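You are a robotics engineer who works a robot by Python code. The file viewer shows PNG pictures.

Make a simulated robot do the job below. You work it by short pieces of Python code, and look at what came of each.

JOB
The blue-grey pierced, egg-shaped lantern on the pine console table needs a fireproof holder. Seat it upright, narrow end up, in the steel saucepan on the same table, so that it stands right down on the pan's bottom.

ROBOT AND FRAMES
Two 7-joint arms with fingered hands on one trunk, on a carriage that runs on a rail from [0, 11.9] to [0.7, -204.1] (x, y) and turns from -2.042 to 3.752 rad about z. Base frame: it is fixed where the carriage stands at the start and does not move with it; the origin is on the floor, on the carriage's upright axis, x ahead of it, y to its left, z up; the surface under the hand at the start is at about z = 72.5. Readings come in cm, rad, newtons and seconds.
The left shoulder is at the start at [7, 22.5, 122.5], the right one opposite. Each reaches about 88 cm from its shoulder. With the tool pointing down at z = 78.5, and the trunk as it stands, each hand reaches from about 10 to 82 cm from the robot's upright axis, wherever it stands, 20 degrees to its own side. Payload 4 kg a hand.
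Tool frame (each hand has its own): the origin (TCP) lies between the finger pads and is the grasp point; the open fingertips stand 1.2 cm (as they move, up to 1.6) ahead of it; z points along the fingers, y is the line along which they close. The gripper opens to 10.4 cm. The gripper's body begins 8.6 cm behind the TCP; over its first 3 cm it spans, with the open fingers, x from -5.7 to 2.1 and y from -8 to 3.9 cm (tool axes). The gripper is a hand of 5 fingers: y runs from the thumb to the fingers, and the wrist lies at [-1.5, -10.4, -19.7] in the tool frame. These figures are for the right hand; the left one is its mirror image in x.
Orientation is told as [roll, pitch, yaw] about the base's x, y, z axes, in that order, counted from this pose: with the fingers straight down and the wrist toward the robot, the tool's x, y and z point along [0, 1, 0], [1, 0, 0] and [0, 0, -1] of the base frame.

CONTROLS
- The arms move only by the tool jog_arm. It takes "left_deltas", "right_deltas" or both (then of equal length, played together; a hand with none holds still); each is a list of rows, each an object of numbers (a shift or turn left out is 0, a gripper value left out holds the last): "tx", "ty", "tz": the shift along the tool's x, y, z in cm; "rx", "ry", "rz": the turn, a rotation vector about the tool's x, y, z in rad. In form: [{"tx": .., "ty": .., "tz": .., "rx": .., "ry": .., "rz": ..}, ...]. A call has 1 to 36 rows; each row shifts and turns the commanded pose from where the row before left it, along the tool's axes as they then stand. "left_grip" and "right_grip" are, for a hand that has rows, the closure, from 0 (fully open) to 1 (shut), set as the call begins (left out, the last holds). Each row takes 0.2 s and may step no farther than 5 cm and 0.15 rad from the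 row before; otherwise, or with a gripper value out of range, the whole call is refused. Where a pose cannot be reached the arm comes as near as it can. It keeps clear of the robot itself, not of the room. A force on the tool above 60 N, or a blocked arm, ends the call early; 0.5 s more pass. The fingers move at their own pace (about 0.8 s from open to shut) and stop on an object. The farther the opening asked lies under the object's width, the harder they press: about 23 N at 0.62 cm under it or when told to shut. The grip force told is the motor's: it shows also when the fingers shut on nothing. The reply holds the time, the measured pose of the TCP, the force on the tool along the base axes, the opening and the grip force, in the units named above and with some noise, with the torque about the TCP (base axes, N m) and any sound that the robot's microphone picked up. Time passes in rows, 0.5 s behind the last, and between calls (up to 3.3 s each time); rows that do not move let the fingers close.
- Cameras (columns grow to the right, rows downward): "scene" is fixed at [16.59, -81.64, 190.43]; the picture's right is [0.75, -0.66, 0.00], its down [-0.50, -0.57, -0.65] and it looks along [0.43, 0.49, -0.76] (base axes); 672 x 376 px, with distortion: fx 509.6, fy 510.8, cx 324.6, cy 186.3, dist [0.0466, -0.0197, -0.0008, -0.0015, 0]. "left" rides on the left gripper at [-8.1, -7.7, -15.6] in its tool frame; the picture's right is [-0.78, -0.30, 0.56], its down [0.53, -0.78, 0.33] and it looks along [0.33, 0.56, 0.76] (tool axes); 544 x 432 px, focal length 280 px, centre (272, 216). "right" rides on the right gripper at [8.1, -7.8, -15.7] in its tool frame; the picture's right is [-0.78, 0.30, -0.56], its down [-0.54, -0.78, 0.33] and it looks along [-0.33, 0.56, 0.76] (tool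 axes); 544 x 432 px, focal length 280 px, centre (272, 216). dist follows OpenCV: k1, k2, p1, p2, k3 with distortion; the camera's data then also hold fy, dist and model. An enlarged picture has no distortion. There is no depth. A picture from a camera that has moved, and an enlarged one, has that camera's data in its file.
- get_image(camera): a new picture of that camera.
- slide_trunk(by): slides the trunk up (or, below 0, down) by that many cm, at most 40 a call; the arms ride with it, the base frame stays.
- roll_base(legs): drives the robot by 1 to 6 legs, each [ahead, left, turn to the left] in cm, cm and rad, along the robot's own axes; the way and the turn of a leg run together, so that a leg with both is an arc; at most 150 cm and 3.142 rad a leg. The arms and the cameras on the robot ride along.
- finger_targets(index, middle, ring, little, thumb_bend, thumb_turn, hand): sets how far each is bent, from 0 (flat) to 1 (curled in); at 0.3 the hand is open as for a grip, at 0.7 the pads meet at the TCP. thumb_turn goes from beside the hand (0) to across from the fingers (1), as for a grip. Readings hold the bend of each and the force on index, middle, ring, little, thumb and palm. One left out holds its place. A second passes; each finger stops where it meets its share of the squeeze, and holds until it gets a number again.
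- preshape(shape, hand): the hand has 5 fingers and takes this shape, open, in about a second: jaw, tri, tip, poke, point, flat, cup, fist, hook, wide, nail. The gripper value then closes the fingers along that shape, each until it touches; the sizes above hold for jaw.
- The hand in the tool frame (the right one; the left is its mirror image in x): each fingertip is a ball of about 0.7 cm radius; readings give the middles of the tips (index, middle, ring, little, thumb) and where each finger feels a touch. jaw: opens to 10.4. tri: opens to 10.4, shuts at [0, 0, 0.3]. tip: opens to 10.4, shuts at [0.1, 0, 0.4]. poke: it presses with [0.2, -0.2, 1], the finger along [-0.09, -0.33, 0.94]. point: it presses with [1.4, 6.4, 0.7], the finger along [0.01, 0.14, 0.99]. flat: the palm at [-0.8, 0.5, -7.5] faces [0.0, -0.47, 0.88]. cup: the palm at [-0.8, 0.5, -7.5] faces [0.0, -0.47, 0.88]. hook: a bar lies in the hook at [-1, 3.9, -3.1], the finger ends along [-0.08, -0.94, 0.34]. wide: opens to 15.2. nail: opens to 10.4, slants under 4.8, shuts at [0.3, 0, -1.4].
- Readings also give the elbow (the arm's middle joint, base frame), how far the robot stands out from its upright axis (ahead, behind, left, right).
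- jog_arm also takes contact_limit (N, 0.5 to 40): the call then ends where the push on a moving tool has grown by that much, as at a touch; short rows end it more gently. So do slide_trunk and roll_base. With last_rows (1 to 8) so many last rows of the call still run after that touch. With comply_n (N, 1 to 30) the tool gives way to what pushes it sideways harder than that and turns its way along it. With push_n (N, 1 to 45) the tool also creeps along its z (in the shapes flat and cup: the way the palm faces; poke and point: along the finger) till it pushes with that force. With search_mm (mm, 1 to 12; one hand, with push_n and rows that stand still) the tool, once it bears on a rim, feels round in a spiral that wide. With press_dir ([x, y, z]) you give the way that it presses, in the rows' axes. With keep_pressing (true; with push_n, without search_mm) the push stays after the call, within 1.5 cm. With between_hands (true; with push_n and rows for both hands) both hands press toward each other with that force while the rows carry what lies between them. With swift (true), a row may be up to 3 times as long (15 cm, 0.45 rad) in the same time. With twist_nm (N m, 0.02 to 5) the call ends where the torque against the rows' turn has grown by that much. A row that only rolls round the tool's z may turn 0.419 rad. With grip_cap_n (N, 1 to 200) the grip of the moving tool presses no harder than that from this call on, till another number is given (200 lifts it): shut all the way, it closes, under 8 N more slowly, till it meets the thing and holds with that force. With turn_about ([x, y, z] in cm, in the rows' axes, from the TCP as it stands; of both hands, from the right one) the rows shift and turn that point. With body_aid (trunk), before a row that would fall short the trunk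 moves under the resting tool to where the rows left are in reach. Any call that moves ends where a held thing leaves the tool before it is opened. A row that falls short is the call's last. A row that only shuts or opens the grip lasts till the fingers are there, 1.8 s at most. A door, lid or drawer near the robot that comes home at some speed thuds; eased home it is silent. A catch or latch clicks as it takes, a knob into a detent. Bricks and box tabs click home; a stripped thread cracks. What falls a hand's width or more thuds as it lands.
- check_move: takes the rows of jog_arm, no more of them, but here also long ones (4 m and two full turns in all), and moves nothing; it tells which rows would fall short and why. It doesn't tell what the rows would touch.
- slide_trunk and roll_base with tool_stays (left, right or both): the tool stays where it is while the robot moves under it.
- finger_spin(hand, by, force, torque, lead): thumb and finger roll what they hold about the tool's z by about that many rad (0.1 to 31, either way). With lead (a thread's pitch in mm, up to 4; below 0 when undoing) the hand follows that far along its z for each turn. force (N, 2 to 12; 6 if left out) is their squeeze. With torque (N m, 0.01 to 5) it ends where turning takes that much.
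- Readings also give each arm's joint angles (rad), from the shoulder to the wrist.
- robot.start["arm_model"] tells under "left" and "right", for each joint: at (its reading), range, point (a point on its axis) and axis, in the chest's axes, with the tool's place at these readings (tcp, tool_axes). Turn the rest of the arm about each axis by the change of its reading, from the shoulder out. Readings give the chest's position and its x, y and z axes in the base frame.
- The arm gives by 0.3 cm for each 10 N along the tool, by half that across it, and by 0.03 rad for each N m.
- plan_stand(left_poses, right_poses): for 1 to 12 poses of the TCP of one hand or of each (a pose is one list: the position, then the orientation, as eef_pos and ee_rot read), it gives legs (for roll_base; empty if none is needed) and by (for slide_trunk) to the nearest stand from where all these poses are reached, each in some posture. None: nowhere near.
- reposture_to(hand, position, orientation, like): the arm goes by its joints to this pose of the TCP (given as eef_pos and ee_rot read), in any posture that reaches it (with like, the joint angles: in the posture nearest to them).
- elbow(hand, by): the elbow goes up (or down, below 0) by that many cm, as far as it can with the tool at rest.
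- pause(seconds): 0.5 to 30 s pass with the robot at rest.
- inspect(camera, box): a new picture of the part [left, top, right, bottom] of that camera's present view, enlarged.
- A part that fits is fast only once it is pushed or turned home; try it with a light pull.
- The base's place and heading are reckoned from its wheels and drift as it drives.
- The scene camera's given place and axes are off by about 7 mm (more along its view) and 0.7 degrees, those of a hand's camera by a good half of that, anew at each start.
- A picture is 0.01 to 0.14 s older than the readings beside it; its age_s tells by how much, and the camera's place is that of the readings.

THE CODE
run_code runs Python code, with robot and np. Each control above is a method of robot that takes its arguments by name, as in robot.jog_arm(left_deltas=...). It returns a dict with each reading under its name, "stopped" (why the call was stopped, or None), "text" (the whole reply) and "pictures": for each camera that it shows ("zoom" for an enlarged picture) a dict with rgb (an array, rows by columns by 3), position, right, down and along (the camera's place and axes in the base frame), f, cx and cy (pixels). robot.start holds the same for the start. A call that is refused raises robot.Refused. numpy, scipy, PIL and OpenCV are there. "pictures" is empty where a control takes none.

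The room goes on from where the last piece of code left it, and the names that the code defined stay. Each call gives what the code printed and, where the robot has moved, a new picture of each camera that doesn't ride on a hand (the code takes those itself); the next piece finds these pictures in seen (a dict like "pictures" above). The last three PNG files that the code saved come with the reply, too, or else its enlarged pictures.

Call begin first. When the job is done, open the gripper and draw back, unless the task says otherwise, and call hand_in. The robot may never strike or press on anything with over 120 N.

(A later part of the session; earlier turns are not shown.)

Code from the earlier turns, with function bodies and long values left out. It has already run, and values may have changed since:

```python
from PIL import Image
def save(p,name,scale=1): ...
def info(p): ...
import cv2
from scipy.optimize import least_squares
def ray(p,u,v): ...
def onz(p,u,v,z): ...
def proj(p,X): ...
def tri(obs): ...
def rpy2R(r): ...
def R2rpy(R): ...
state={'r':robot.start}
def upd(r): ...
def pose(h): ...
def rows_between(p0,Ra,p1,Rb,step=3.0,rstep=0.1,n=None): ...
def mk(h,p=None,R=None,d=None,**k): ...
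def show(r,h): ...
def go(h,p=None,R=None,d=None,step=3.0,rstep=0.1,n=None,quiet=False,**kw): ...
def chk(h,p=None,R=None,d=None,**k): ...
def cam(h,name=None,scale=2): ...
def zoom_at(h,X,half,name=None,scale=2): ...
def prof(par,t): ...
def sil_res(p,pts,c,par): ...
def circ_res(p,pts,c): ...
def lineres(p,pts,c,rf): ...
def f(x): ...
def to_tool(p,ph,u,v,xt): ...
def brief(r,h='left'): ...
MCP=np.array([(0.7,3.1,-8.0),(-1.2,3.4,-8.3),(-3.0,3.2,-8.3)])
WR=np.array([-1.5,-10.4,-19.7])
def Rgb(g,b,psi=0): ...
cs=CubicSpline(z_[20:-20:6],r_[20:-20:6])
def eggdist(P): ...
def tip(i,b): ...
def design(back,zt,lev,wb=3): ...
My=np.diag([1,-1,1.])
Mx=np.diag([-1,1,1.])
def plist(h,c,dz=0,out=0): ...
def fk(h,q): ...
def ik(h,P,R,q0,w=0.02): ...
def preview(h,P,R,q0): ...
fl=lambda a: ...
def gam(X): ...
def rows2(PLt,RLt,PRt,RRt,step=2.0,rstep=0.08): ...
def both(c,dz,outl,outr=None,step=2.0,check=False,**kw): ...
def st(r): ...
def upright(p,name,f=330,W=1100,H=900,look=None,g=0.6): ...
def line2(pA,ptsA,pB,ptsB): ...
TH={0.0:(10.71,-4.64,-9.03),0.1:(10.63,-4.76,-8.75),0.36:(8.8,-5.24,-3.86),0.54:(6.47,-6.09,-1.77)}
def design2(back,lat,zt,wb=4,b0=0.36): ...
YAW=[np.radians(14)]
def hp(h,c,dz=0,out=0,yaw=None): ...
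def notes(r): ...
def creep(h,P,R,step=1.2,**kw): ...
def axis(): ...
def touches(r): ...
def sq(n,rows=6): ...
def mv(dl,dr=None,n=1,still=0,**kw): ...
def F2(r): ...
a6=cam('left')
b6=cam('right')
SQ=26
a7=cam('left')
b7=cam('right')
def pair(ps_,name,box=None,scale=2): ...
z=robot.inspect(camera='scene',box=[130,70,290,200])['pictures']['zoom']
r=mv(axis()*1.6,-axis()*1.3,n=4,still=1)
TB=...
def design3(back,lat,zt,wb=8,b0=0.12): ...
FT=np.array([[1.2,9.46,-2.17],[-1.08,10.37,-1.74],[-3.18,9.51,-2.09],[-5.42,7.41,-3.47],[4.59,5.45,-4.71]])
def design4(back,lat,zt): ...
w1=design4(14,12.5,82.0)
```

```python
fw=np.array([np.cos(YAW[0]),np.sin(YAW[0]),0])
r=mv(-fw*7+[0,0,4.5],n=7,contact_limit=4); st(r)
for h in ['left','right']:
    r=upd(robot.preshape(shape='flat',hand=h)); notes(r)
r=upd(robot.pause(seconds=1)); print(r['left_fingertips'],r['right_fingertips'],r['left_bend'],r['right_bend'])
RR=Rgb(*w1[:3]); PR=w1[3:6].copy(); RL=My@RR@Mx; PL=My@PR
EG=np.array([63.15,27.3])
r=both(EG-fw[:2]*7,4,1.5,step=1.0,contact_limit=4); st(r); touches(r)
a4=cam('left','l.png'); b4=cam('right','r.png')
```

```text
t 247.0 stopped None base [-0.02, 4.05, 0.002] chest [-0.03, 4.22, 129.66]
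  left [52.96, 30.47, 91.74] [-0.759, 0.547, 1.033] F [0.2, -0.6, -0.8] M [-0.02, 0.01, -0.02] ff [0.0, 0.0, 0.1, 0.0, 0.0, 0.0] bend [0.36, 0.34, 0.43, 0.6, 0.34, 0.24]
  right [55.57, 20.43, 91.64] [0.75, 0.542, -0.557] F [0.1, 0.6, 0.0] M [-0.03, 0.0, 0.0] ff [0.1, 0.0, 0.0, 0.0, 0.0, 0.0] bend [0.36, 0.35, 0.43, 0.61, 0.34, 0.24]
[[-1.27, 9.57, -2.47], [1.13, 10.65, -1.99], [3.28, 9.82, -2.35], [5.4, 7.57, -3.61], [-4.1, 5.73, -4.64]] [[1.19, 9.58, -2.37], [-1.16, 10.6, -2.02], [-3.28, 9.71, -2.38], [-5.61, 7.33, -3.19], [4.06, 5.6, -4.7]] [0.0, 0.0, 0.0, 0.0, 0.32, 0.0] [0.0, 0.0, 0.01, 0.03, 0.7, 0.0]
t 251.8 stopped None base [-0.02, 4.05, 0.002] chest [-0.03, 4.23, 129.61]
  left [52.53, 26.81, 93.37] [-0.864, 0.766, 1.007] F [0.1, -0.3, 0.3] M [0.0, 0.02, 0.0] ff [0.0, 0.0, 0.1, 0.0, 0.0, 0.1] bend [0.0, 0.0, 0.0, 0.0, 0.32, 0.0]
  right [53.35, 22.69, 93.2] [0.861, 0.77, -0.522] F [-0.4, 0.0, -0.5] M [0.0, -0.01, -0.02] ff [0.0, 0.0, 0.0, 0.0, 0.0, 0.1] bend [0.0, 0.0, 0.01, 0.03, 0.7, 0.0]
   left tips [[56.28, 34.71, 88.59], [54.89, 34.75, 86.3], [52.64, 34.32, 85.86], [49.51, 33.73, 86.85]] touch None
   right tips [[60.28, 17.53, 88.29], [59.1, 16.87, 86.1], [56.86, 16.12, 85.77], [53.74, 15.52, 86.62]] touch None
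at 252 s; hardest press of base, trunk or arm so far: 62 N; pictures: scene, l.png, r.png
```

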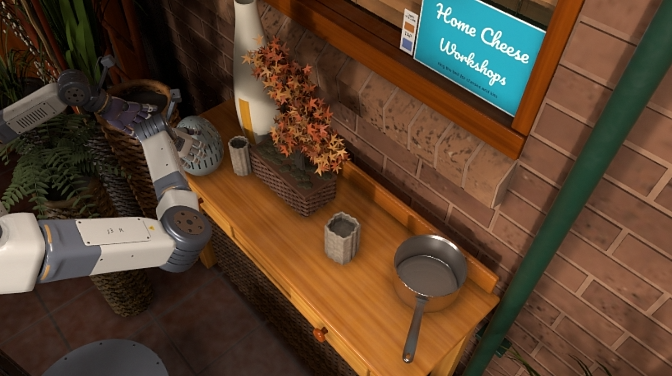

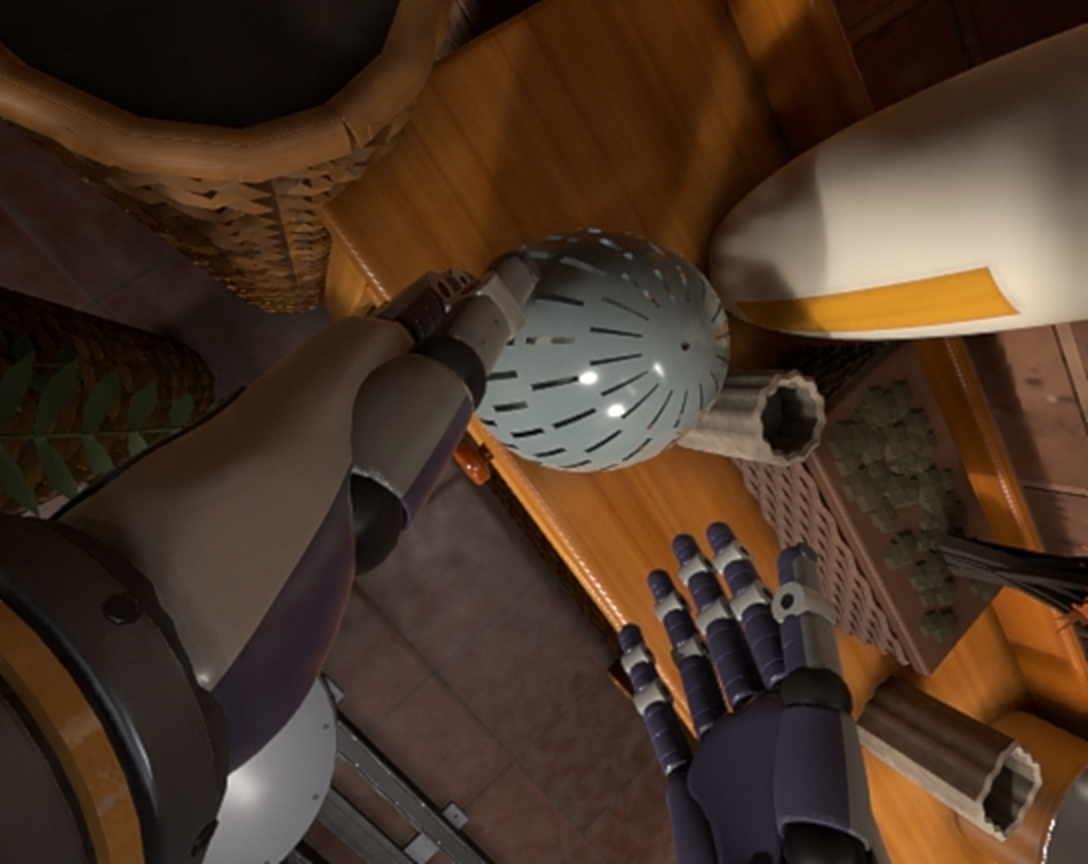

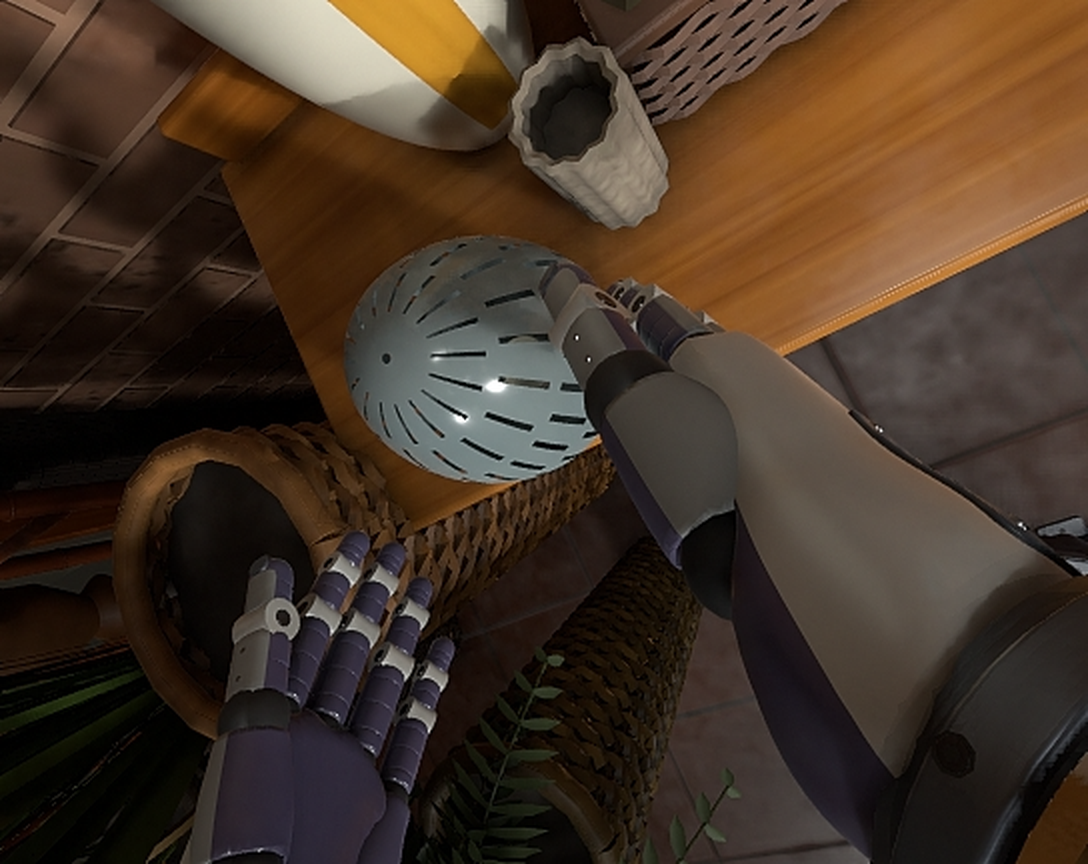

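```python
print('egg top',tri([(a4,685/2,346/2),(b4,386/2,358/2)]),'vase',tri([(a4,790/2,417/2),(b4,568/2,103/2)]))
YAW[0]=np.radians(12); fw=np.array([np.cos(YAW[0]),np.sin(YAW[0]),0])
r=both(EG-fw[:2]*3,1.5,0.8,0.6,step=0.8,contact_limit=3); notes(r)
r=both(EG,0,0.6,0.4,step=0.5,contact_limit=3); st(r); touches(r)
RC={h:hp(h,EG)[1] for h in ['left','right']}
for h,s in [('left',-1),('right',1)]:
    for i in range(12):
        if sum(state['r'][h+'_finger forces'][:4])>0.6: break
        r=go(h,d=axis()*s*0.2,n=1,quiet=True)
    print(h,i)
st(r); touches(r)
a5=cam('left','l.png'); b5=cam('right','r.png')
```

```text
egg top (array([62.72, 27.75, 89.92]), [array([ 0.5, -0.5]), array([0.5, 0.5])]) vase (array([71.37, 16.77, 82.76]), [array([ 0.8, -0.6]), array([0.8, 1. ])])
t 256.0 stopped None base [-0.02, 4.05, 0.002] chest [-0.02, 4.04, 129.43]
  left [59.46, 27.71, 89.0] [-0.858, 0.771, 0.976] F [0.4, 0.3, -0.8] M [0.01, 0.0, 0.0] ff [0.0, 0.0, 0.1, 0.0, 0.0, 0.1] bend [0.0, 0.0, 0.0, 0.0, 0.32, 0.0]
  right [59.95, 25.72, 89.14] [0.86, 0.773, -0.553] F [0.6, 1.3, 0.4] M [0.02, -0.02, -0.03] ff [0.0, 0.0, 0.0, 0.0, 0.0, 0.1] bend [0.0, 0.0, 0.01, 0.03, 0.7, 0.0]
   left tips [[63.45, 35.46, 84.18], [62.06, 35.55, 81.9], [59.79, 35.2, 81.48], [56.64, 34.72, 82.49]] touch None
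   right tips [[66.7, 20.35, 84.2], [65.5, 19.73, 82.02], [63.24, 19.06, 81.69], [60.1, 18.55, 82.55]] touch None
left 4
right 4
t 260.8 stopped None base [-0.02, 4.05, 0.002] chest [0.02, 4.14, 129.71]
  left [59.65, 26.9, 89.17] [-0.858, 0.766, 0.983] F [-1.1, 0.7, -0.2] M [0.11, 0.02, 0.07] ff [0.1, 1.3, 0.1, 0.0, 0.1, 0.0] bend [0.0, 0.0, 0.0, 0.0, 0.32, 0.0]
  right [59.81, 26.55, 89.04] [0.859, 0.769, -0.556] F [-0.9, -0.7, 0.9] M [-0.04, -0.03, -0.01] ff [0.0, 0.8, 0.0, 0.0, 0.0, 0.0] bend [0.0, 0.0, 0.01, 0.03, 0.7, 0.0]
   left tips [[63.6, 34.7, 84.39], [62.26, 34.83, 82.1], [59.95, 34.42, 81.68], [56.8, 33.92, 82.68]] touch [None, [1.09, 10.42, -1.41], None, None, None]
   right tips [[66.57, 21.15, 84.14], [65.46, 20.47, 82.06], [63.11, 19.86, 81.62], [59.97, 19.36, 82.47]] touch [None, [-1.18, 10.26, -1.55], None, None, None]
at 261 s; hardest press of base, trunk or arm so far: 62 N; pictures: scene, l.png, r.png
```

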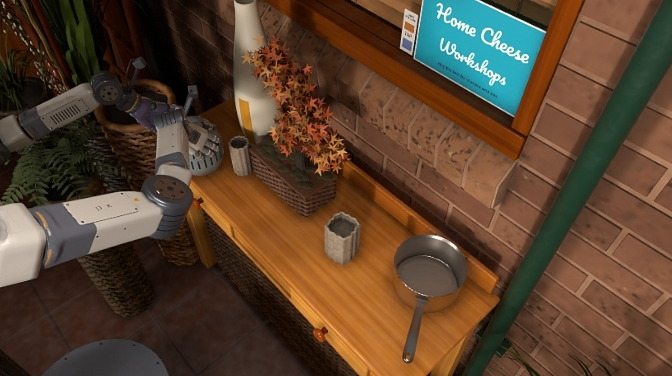

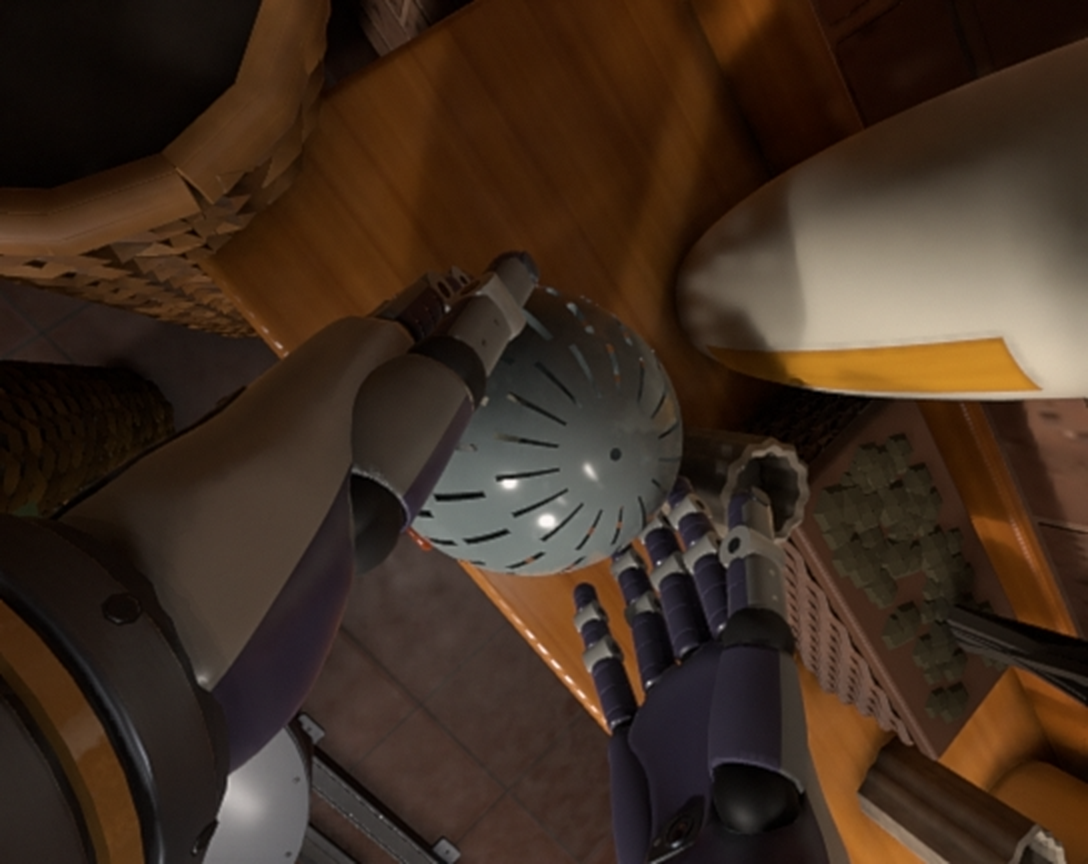

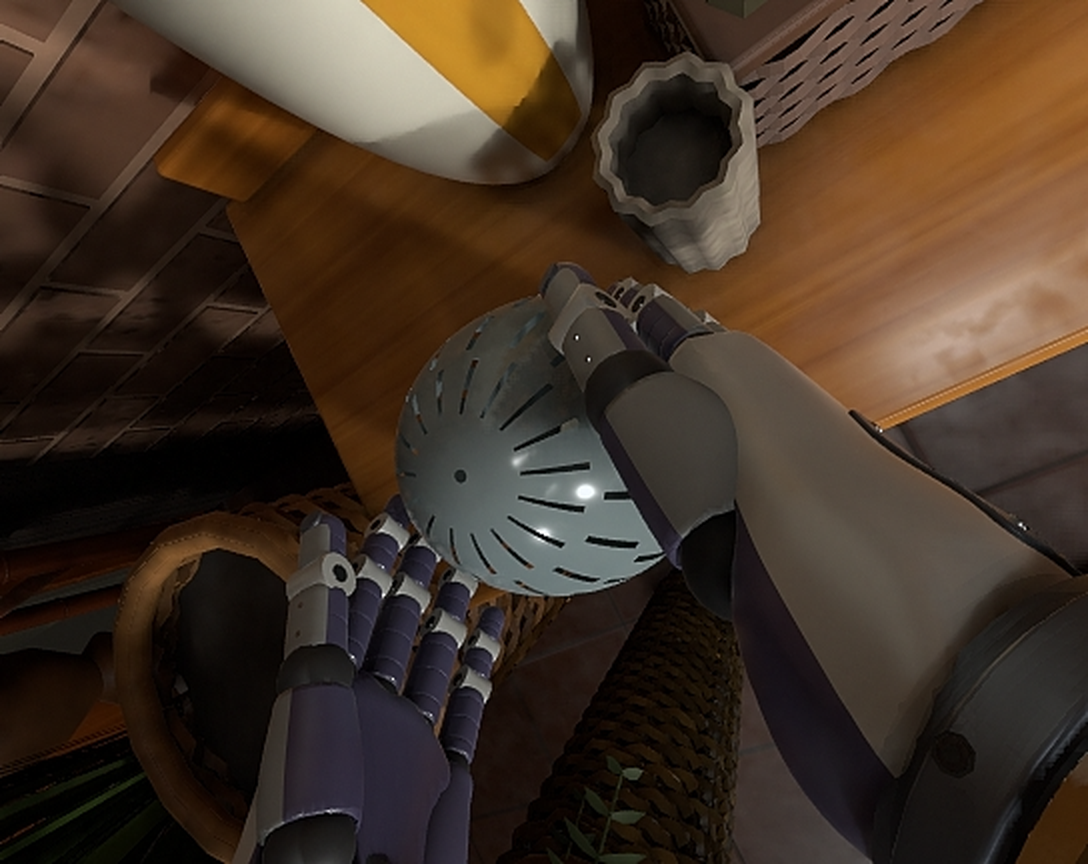

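```python
print('egg top',tri([(a5,615/2,454/2),(b5,460/2,476/2)]))
r=sq(8); st(r); touches(r)
if r['stopped'] is None:
    r=sq(20,rows=8); st(r); touches(r)
a6=cam('left','l.png'); b6=cam('right','r.png')
```

```text
egg top (array([62.9 , 27.82, 89.98]), [array([-0.3,  0.4]), array([-0.4, -0.4])])
t 262.7 stopped None base [-0.02, 4.05, 0.002] chest [0.04, 4.14, 129.71]
  left [59.16, 27.79, 89.34] [-0.857, 0.766, 0.983] F [-0.42, 2.37, -0.04] M [0.13, 0.02, 0.09] ff [0.1, 2.0, 0.0, 0.0, 0.0, 0.0] bend [0.0, 0.0, 0.0, 0.0, 0.32, 0.0]
  right [59.14, 27.74, 89.3] [0.861, 0.763, -0.556] F [0.86, -2.37, -0.27] M [-0.13, -0.05, -0.01] ff [0.0, 0.7, 1.1, 0.0, 0.0, 0.0] bend [0.0, 0.0, 0.0, 0.02, 0.7, 0.0]
   left tips [[63.11, 35.59, 84.56], [61.72, 35.63, 82.29], [59.46, 35.31, 81.85], [56.31, 34.81, 82.85]] touch [None, [1.09, 10.42, -1.38], None, None, None]
   right tips [[65.92, 22.32, 84.45], [64.86, 21.35, 82.48], [62.6, 20.85, 81.8], [59.33, 20.54, 82.75]] touch [None, [-0.99, 10.35, -1.79], [-3.17, 9.66, -1.97], None, None]
t 264.8 stopped None base [-0.02, 4.05, 0.002] chest [0.04, 4.1, 129.71]
  left [57.21, 31.22, 90.39] [-0.859, 0.766, 0.981] F [-0.12, 1.6, -0.24] M [0.08, 0.01, 0.05] ff [0.1, 1.1, 0.0, 0.0, 0.0, 0.0] bend [0.0, 0.0, 0.01, 0.0, 0.32, 0.0]
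  right [57.18, 30.98, 90.22] [0.858, 0.762, -0.559] F [0.84, -2.98, -0.53] M [-0.15, 0.01, -0.08] ff [0.1, 1.1, 1.3, 0.1, 0.0, 0.0] bend [0.0, 0.01, 0.01, 0.02, 0.7, 0.0]
   left tips [[61.17, 39.01, 85.61], [59.83, 39.17, 83.32], [57.38, 38.76, 83.1], [54.37, 38.24, 83.89]] touch [None, [1.17, 10.46, -1.46], None, None, None]
   right tips [[63.95, 25.55, 85.38], [62.8, 25.08, 83.37], [60.42, 24.62, 82.9], [57.29, 23.77, 83.72]] touch [None, [-1.19, 10.28, -1.35], [-3.17, 9.35, -1.48], None, None]
at 265 s; hardest press of base, trunk or arm so far: 62 N; pictures: scene, l.png, r.png
```

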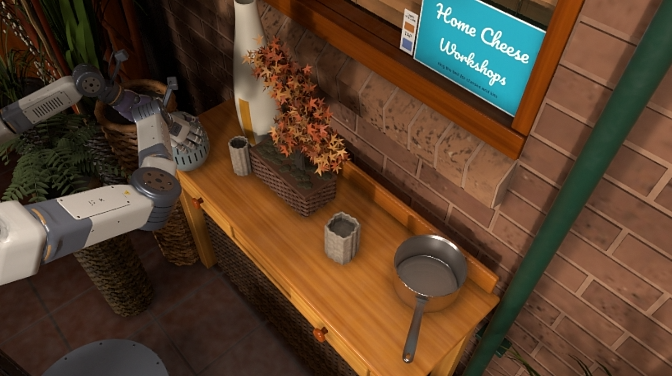

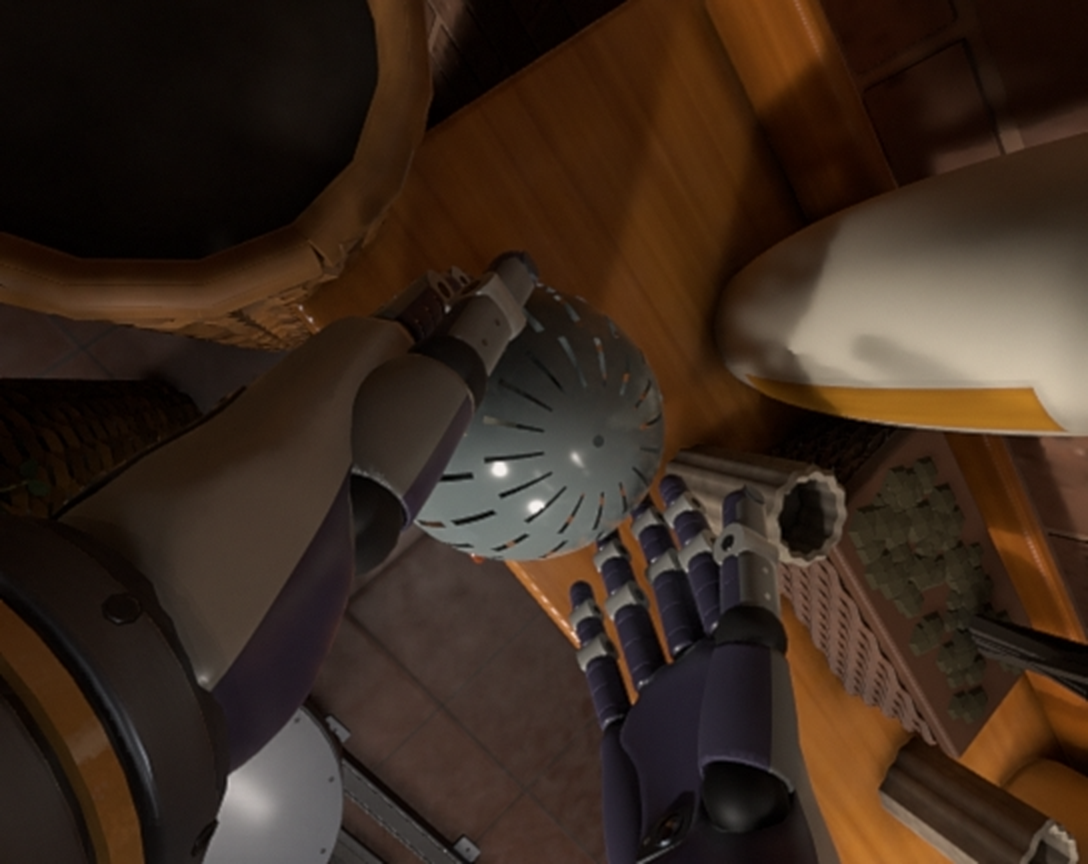

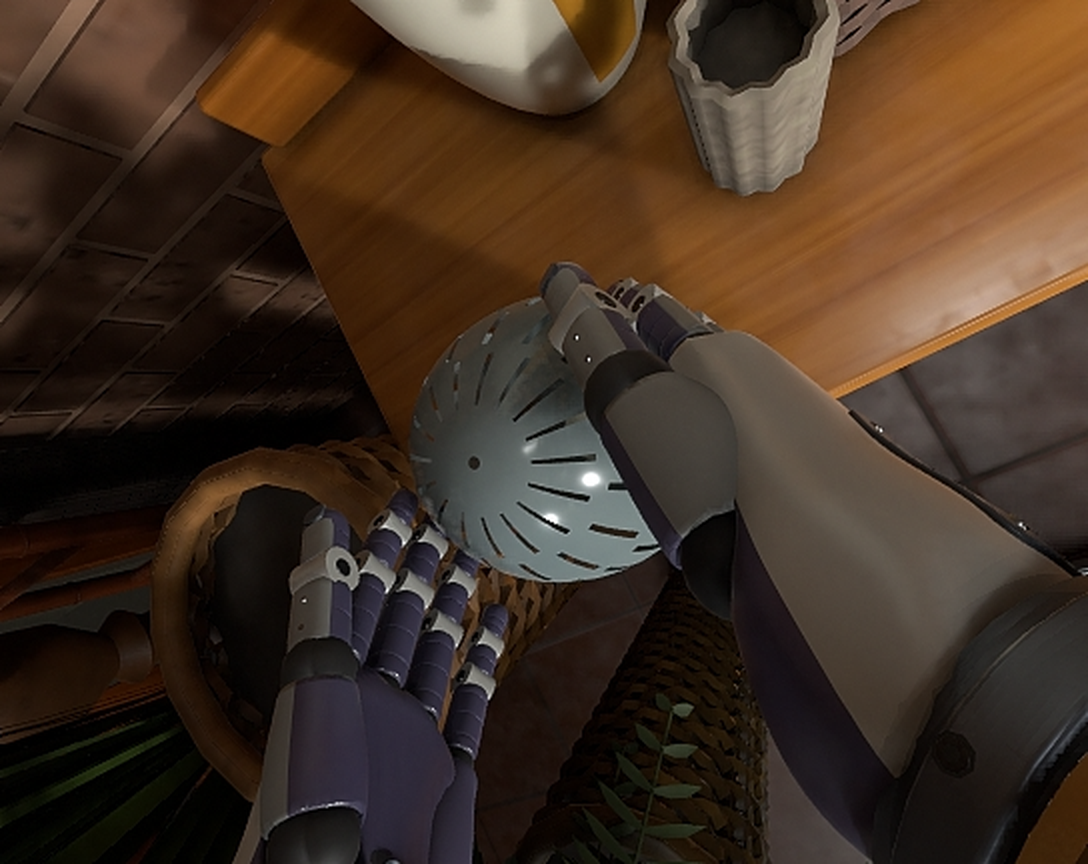

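```python
X,res=tri([(a6,598/2,441/2),(b6,474/2,463/2)]); print('egg top',X,res)
r=upd(robot.pause(seconds=0.5)); st(r)
for h in ['left','right']:
    P,R=pose(h); print(h,[np.round([(P+R@np.array(t)-X)@fw,(P+R@np.array(t)-X)@axis(),(P+R@np.array(t))[2]],2).tolist() for t in r[h+'_fingertips'][:3]])
print('edge',onz(a6,510/2,565/2,72.5),onz(b6,1080/2,270/2,72.5),onz(b6,840/2,388/2,72.5))
z=robot.inspect(camera='scene',box=[130,70,290,200])['pictures']['zoom']; save(z,'z.png',2)
```

```text
egg top [60.6  32.42 89.98] [array([ 0.3, -0.4]), array([0.3, 0.4])]
t 265.3 stopped None base [-0.02, 4.05, 0.002] chest [0.02, 4.13, 129.71]
  left [57.2, 31.24, 90.37] [-0.861, 0.766, 0.979] F [-0.01, 0.78, 0.04] M [0.08, 0.0, 0.03] ff [0.0, 1.1, 0.1, 0.0, 0.0, 0.1] bend [0.0, 0.0, 0.0, 0.0, 0.32, 0.0]
  right [57.18, 31.11, 90.41] [0.863, 0.765, -0.555] F [0.27, -1.64, -0.41] M [-0.18, -0.08, -0.09] ff [0.1, 1.6, 0.0, 0.1, 0.1, 0.0] bend [0.0, 0.0, 0.01, 0.02, 0.7, 0.0]
left [[1.94, 6.34, 85.59], [0.71, 6.78, 83.36], [-1.74, 6.89, 82.94]]
right [[1.88, -7.27, 85.54], [0.65, -7.57, 83.34], [-1.72, -7.81, 83.15]]
edge [56.21 22.77 72.5 ] [56.65  7.88 72.5 ] [56.4  19.41 72.5 ]
at 265 s; hardest press of base, trunk or arm so far: 62 N; pictures: scene, z.png
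```

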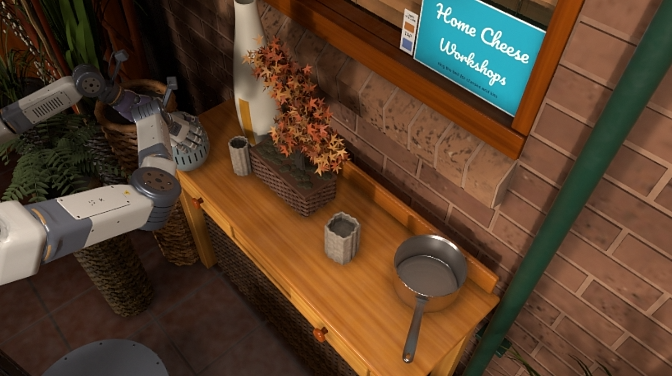

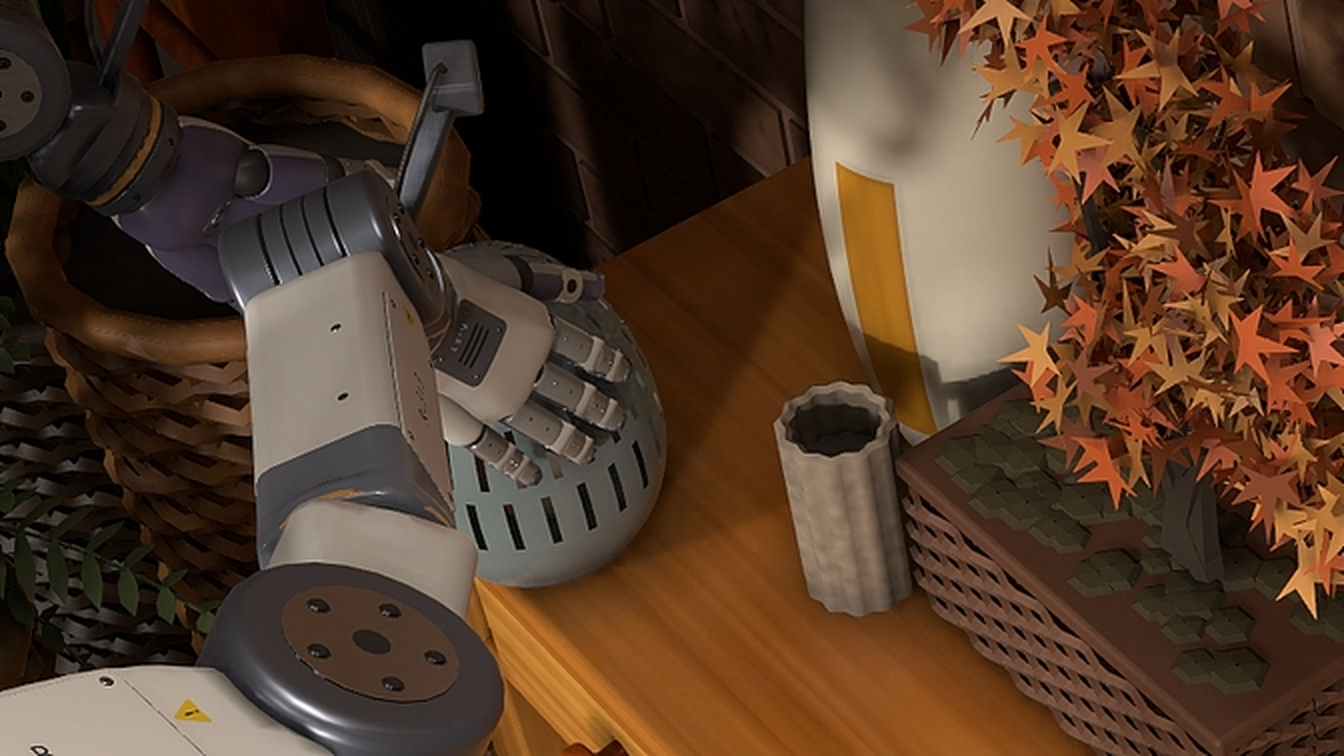

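```python
r=mv(axis()*0.7,-axis()*0.7,n=2,still=1); F2(r)
r=mv([0,0,-1.45],n=5,still=1,contact_limit=2); F2(r); touches(r)
for h,s in [('left',-1),('right',1)]:
    for i in range(10):
        if sum(state['r'][h+'_finger forces'][:4])>0.5: break
        r=mv(axis()*s*0.15 if h=='left' else [0,0,0], axis()*s*0.15 if h=='right' else [0,0,0])
    print(h,i)
F2(r); touches(r)
for i in range(2):
    r=mv(-axis()*0.2,axis()*0.2,n=1,still=2); F2(r)
touches(r)
```

```text
sumF [-0.9 -0.2  0.7] squeeze 0.4 z [57.06, 31.97, 90.27] [57.31, 30.4, 90.28] [0.0, 0.0, 0.0, 0.0] [0.1, 0.0, 0.0, 0.1] None
   sumF [-1.2 -0.7  0.9] squeeze -0.0 z [57.06, 31.89, 88.97] [57.35, 30.44, 88.76] [0.0, 0.1, 0.1, 0.0] [0.0, 0.0, 0.0, 0.0] None
   left tips [[61.03, 39.67, 84.17], [59.66, 39.61, 81.86], [57.31, 39.44, 81.53], [54.23, 38.89, 82.46]] touch None
   right tips [[64.14, 25.06, 83.89], [63.0, 24.41, 81.73], [60.71, 23.79, 81.4], [57.56, 23.25, 82.24]] touch None
left 2
right 3
   sumF [-0.9 -0.5  0.2] squeeze 0.3 z [57.12, 31.45, 88.85] [57.33, 30.9, 88.79] [0.0, 0.4, 0.1, 0.0] [0.0, 0.7, 0.1, 0.0] None
   left tips [[61.09, 39.23, 84.05], [59.73, 39.31, 81.74], [57.38, 39.0, 81.41], [54.29, 38.45, 82.33]] touch [None, [1.17, 10.37, -1.53], None, None, None]
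   right tips [[64.11, 25.5, 83.92], [62.97, 24.86, 81.77], [60.68, 24.24, 81.43], [57.53, 23.71, 82.27]] touch [None, [-1.1, 10.25, -1.45], None, None, None]
   sumF [-0.17 -0.34  1.05] squeeze 1.6 z [57.09, 31.35, 88.87] [57.23, 31.14, 88.97] [0.0, 1.5, 0.0, 0.0] [0.1, 1.3, 0.1, 0.0] None
   sumF [ 0.12 -0.49  0.45] squeeze 3.2 z [57.21, 31.2, 89.01] [57.39, 31.19, 88.79] [0.1, 2.9, 0.2, 0.0] [0.0, 3.5, 0.1, 0.0] None
   left tips [[61.16, 39.03, 84.29], [59.86, 39.27, 82.0], [57.45, 38.82, 81.64], [54.36, 38.26, 82.56]] touch [None, [1.04, 10.46, -1.72], None, None, None]
   right tips [[64.14, 25.73, 83.95], [63.13, 25.04, 81.83], [60.73, 24.36, 81.43], [57.55, 23.96, 82.31]] touch [None, [-1.08, 10.49, -1.59], None, None, None]
at 273 s; hardest press of base, trunk or arm so far: 62 N; pictures: scene
```

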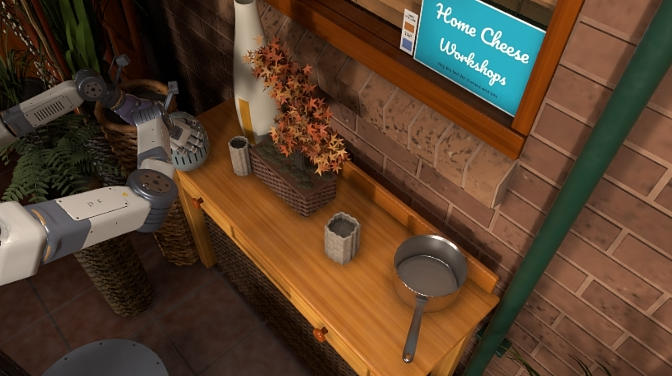

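```python
def squeeze_val(r):
    a=np.array(r.get('left_mean force',r['left_ft_force'])); b=np.array(r.get('right_mean force',r['right_ft_force']))
    return float((a-b)@axis()/2), a+b
for i in range(6):
    r=mv(-axis()*0.2,axis()*0.2,n=1,still=2); F2(r)
    s_,sm=squeeze_val(r)
    if s_>11 or sm[0]>1.8 or r['stopped']: break
st(r); touches(r)
a6=cam('left'); b6=cam('right'); pair([a6,b6],'l.png',[120,100,420,340],2.2)
```

```text
sumF [ 1.12 -0.15 -0.02] squeeze 4.6 z [57.2, 31.15, 88.79] [57.27, 31.22, 88.8] [0.1, 4.3, 0.1, 0.0] [0.0, 4.9, 0.3, 0.1] None
   sumF [ 0.44 -0.82  1.45] squeeze 6.2 z [57.22, 31.21, 88.86] [57.26, 31.26, 88.82] [0.1, 6.1, 0.1, 0.0] [0.0, 6.3, 0.5, 0.1] None
   sumF [ 0.57 -0.72  0.74] squeeze 8.0 z [57.17, 31.16, 88.84] [57.38, 31.32, 88.68] [0.1, 7.4, 0.5, 0.1] [0.1, 8.0, 0.4, 0.1] None
   sumF [0.01 0.32 1.39] squeeze 10.1 z [57.51, 31.0, 88.78] [57.39, 31.37, 88.67] [0.0, 9.0, 2.0, 0.0] [0.1, 8.9, 1.5, 0.0] None
   sumF [-0.74  0.54  0.77] squeeze 12.1 z [57.33, 30.78, 88.72] [57.33, 31.46, 88.65] [0.1, 11.4, 0.0, 0.0] [0.1, 10.8, 1.5, 0.0] None
t 278.7 stopped None base [-0.02, 4.05, 0.002] chest [0.02, 4.11, 129.71]
  left [57.33, 30.78, 88.72] [-0.83, 0.746, 1.016] F [-2.78, 12.15, -0.28] M [0.75, 0.15, 0.47] ff [0.1, 11.4, 0.0, 0.0, 0.0, 0.1] bend [0.0, 0.0, 0.0, 0.0, 0.32, 0.0]
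  right [57.33, 31.46, 88.65] [0.83, 0.741, -0.597] F [2.04, -11.61, 1.05] M [-0.92, -0.24, -0.52] ff [0.1, 10.8, 1.5, 0.0, 0.1, 0.0] bend [0.0, 0.0, 0.01, 0.02, 0.7, 0.0]
   left tips [[61.14, 38.77, 84.14], [59.73, 39.0, 81.92], [57.36, 38.62, 81.73], [54.34, 37.94, 82.44]] touch [None, [1.26, 10.5, -1.67], None, None, None]
   right tips [[64.03, 25.76, 84.01], [62.92, 24.95, 81.77], [60.61, 24.39, 81.53], [57.45, 24.0, 82.4]] touch [None, [-1.17, 10.48, -1.6], [-3.2, 9.52, -1.9], None, None]
at 279 s; hardest press of base, trunk or arm so far: 62 N; pictures: scene, l.png
```

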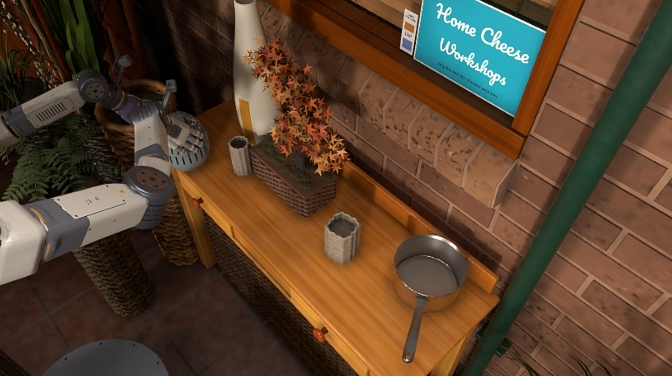

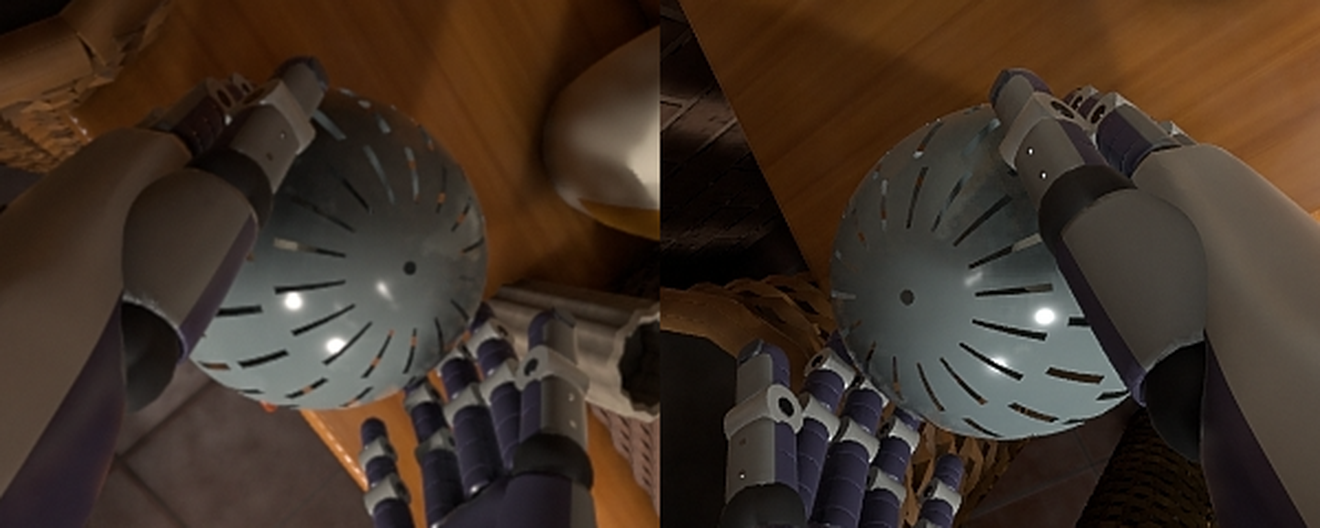

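```python
r=mv([1.0,-1.2,0],n=8,still=2); F2(r)
if r['stopped'] is None:
    r=mv([1.3,-2.0,0],n=12,still=2); F2(r)
touches(r)
a7=cam('left'); b7=cam('right'); pair([a7,b7],'l.png',[120,100,420,340],2.2)
for i in range(8):
    r=mv(-axis()*0.2,axis()*0.2,n=1,still=2); F2(r)
    s_,sm=squeeze_val(r)
    if s_>21 or abs(sm[0])>3.5 or r['stopped']: break
st(r); touches(r)
a8=cam('left'); b8=cam('right'); pair([a8,b8],'r.png',[120,100,420,340],2.2)
```

```text
sumF [-1.05  1.88  0.1 ] squeeze 13.0 z [58.46, 29.9, 88.73] [58.48, 30.35, 88.73] [0.1, 13.6, 0.0, 0.0] [0.0, 11.3, 0.6, 0.1] None
   sumF [-1.65  2.2   2.05] squeeze 12.9 z [59.55, 27.96, 88.81] [59.76, 28.24, 88.61] [0.0, 14.1, 0.1, 0.0] [0.0, 9.7, 2.5, 0.1] None
   left tips [[63.28, 36.02, 84.29], [62.01, 36.06, 82.02], [59.58, 35.83, 81.64], [56.49, 35.14, 82.59]] touch [None, [1.08, 10.47, -1.65], None, None, None]
   right tips [[66.43, 22.53, 83.96], [65.29, 21.91, 81.95], [62.99, 21.43, 81.34], [59.69, 20.87, 82.29]] touch [None, [-1.03, 10.32, -1.5], [-3.24, 9.52, -1.75], None, None]
   sumF [-0.91  2.05  0.95] squeeze 13.9 z [59.69, 27.71, 88.83] [59.73, 28.51, 88.76] [0.0, 14.9, 0.4, 0.1] [0.0, 11.5, 1.4, 0.1] None
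   sumF [-1.6   2.15  2.3 ] squeeze 15.3 z [59.79, 27.56, 88.89] [59.65, 28.42, 88.64] [0.0, 15.5, 0.7, 0.0] [0.1, 12.8, 1.3, 0.0] None
   sumF [-1.16  1.27  0.97] squeeze 17.5 z [59.76, 27.58, 88.71] [59.71, 28.34, 88.56] [0.0, 16.3, 1.8, 0.0] [0.0, 14.1, 2.2, 0.1] None
   sumF [-1.12  1.28  0.93] squeeze 18.6 z [59.58, 27.36, 88.85] [59.68, 28.39, 88.52] [0.1, 17.6, 1.8, 0.0] [0.0, 14.2, 3.8, 0.0] None
   sumF [-0.97  0.82 -0.35] squeeze 21.3 z [59.76, 27.37, 88.73] [59.93, 28.51, 88.55] [0.2, 18.2, 2.9, 0.0] [0.0, 16.1, 4.2, 0.0] None
t 290.5 stopped None base [-0.02, 4.05, 0.002] chest [0.03, 4.15, 129.68]
  left [59.76, 27.37, 88.73] [-0.806, 0.727, 1.051] F [-5.02, 21.21, -1.03] M [1.41, 0.36, 0.79] ff [0.2, 18.2, 2.9, 0.0, 0.0, 0.1] bend [0.0, 0.0, 0.0, 0.0, 0.32, 0.0]
  right [59.93, 28.51, 88.55] [0.808, 0.726, -0.627] F [4.05, -20.39, 0.68] M [-1.42, -0.33, -0.75] ff [0.0, 16.1, 4.2, 0.0, 0.0, 0.0] bend [0.0, 0.0, 0.0, 0.02, 0.7, 0.0]
   left tips [[63.4, 35.54, 84.33], [61.96, 35.79, 82.16], [59.69, 35.26, 81.74], [56.6, 34.62, 82.66]] touch [None, [1.18, 10.53, -1.65], [3.2, 9.6, -2.05], None, None]
   right tips [[66.55, 22.61, 84.06], [65.32, 21.74, 81.95], [63.09, 21.29, 81.55], [59.77, 20.92, 82.46]] touch [None, [-1.08, 10.4, -1.56], [-3.2, 9.59, -1.97], None, None]
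at 290 s; hardest press of base, trunk or arm so far: 62 N; pictures: scene, l.png, r.png
```

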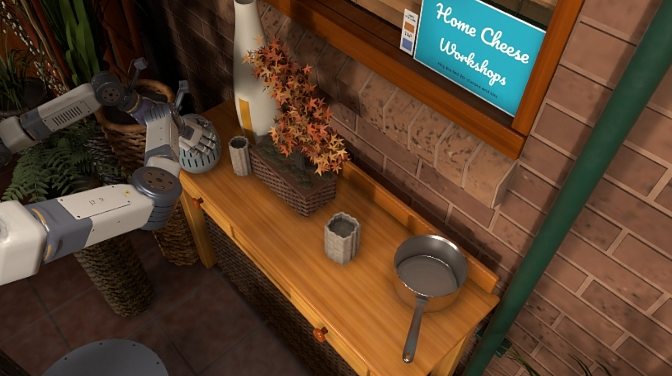

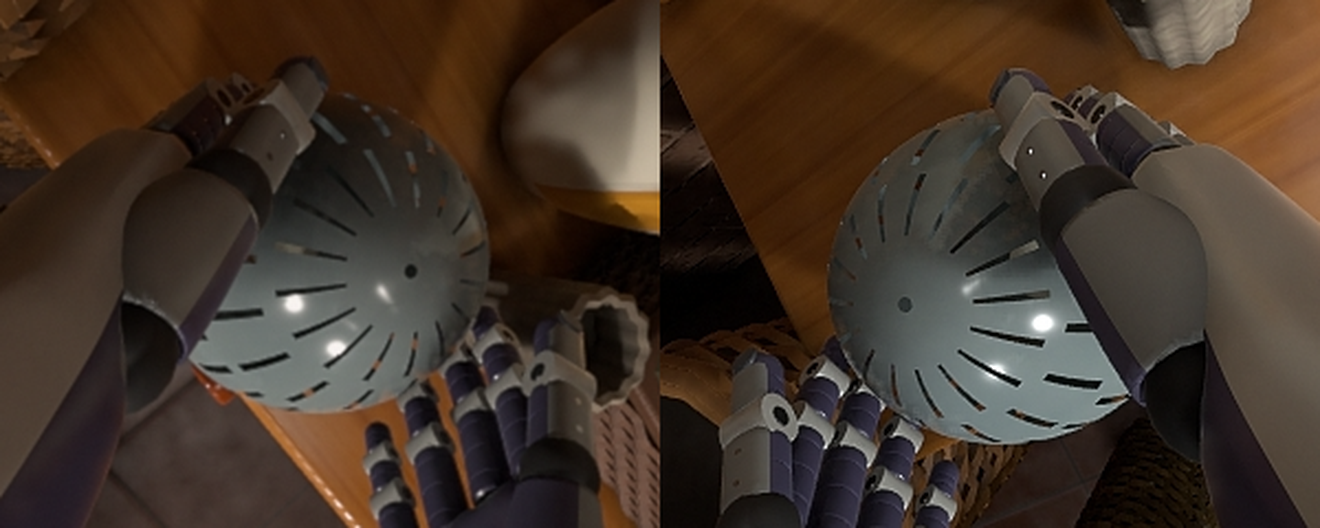

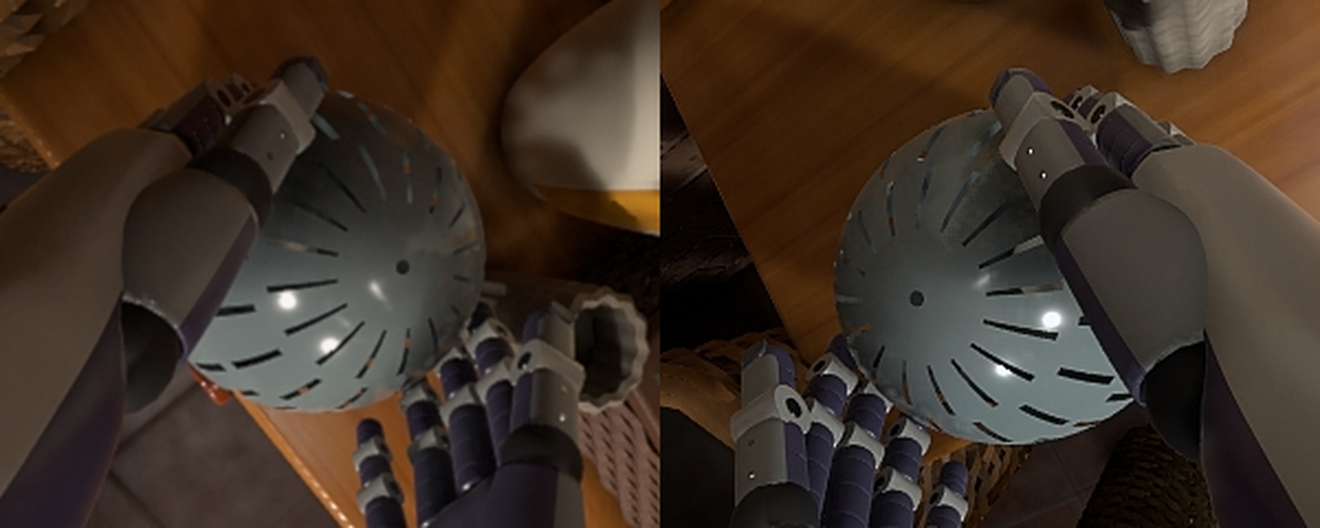

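```python
def hole(p,guess,rad=14):
    g=np.asarray(p['rgb']).astype(float).mean(2); u,v=int(round(guess[0])),int(round(guess[1]))
    bl=cv2.GaussianBlur(g,(0,0),1.6)-cv2.GaussianBlur(g,(0,0),4.0)
    sub=bl[v-rad:v+rad+1,u-rad:u+rad+1]; j,i=np.unravel_index(sub.argmin(),sub.shape); u0,v0=u-rad+i,v-rad+j
    w=np.clip(-bl[v0-3:v0+4,u0-3:u0+4],0,None); yy,xx=np.mgrid[-3:4,-3:4]
    return np.array([u0+(w*xx).sum()/w.sum(),v0+(w*yy).sum()/w.sum()])
HL=np.array([120+402/2.2,100+267/2.2]); HR=np.array([120+(917-660)/2.2,100+298/2.2])
def look(name=None):
    global HL,HR
    a=cam('left'); b=cam('right'); HL=hole(a,HL,8); HR=hole(b,HR,8)
    X,res=tri([(a,*HL),(b,*HR)]); print('   hole px',HL,HR,'top',X)
    if name: pair([a,b],name,[120,100,420,340],2.2)
    return a,b,X
look()
for i in range(5):
    r=mv([0,0,0.3],n=2,still=3); F2(r)
look()
r=upd(robot.pause(seconds=3.0)); F2(r); look('l.png'); touches(r)
z=robot.inspect(camera='scene',box=[130,70,290,200])['pictures']['zoom']; save(z,'z.png',2)
```

```text
hole px [302.46 221.07] [236.19 235.24] top [62.91 29.01 89.78]
   sumF [-0.35 -0.56 -3.87] squeeze 21.7 z [59.8, 27.23, 88.91] [59.89, 28.39, 88.57] [0.0, 17.5, 3.0, 0.0] [0.1, 16.6, 4.9, 0.0] None
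   sumF [ 0.08 -0.01 -5.19] squeeze 21.5 z [59.77, 27.31, 89.17] [60.03, 28.46, 88.75] [0.1, 17.4, 3.3, 0.1] [0.1, 16.8, 4.0, 0.0] None
   sumF [ 0.12  0.37 -5.25] squeeze 21.9 z [59.83, 27.51, 89.48] [60.09, 28.4, 89.1] [0.0, 18.4, 2.5, 0.0] [0.0, 17.1, 4.0, 0.1] None
   sumF [-0.38 -0.08 -5.24] squeeze 21.8 z [59.76, 27.34, 89.78] [59.92, 28.49, 89.45] [0.1, 17.3, 3.0, 0.0] [0.0, 16.0, 3.7, 0.0] None
   sumF [-0.23 -0.02 -5.78] squeeze 21.4 z [59.9, 27.25, 90.15] [59.86, 28.52, 89.8] [0.0, 17.6, 3.1, 0.0] [0.0, 16.2, 4.7, 0.0] None
   hole px [298.65 227.69] [242.51 238.23] top [62.55 28.84 90.76]
   sumF [-0.08 -0.11 -5.39] squeeze 21.9 z [59.89, 27.28, 90.14] [59.88, 28.51, 89.8] [0.1, 17.1, 3.8, 0.0] [0.1, 16.4, 4.5, 0.1] None
   hole px [297.87 228.62] [242.88 240.03] top [62.46 28.86 90.76]
   left tips [[63.51, 35.44, 85.71], [62.12, 35.68, 83.48], [59.74, 35.17, 83.16], [56.71, 34.51, 84.04]] touch [None, [1.06, 10.48, -1.72], [3.17, 9.63, -1.89], None, None]
   right tips [[66.47, 22.61, 85.26], [65.44, 21.78, 83.13], [63.03, 21.36, 82.9], [59.78, 21.0, 83.78]] touch [None, [-1.05, 10.46, -1.69], [-3.17, 9.54, -1.96], None, None]
at 301 s; hardest press of base, trunk or arm so far: 62 N; pictures: scene, l.png, z.png
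```

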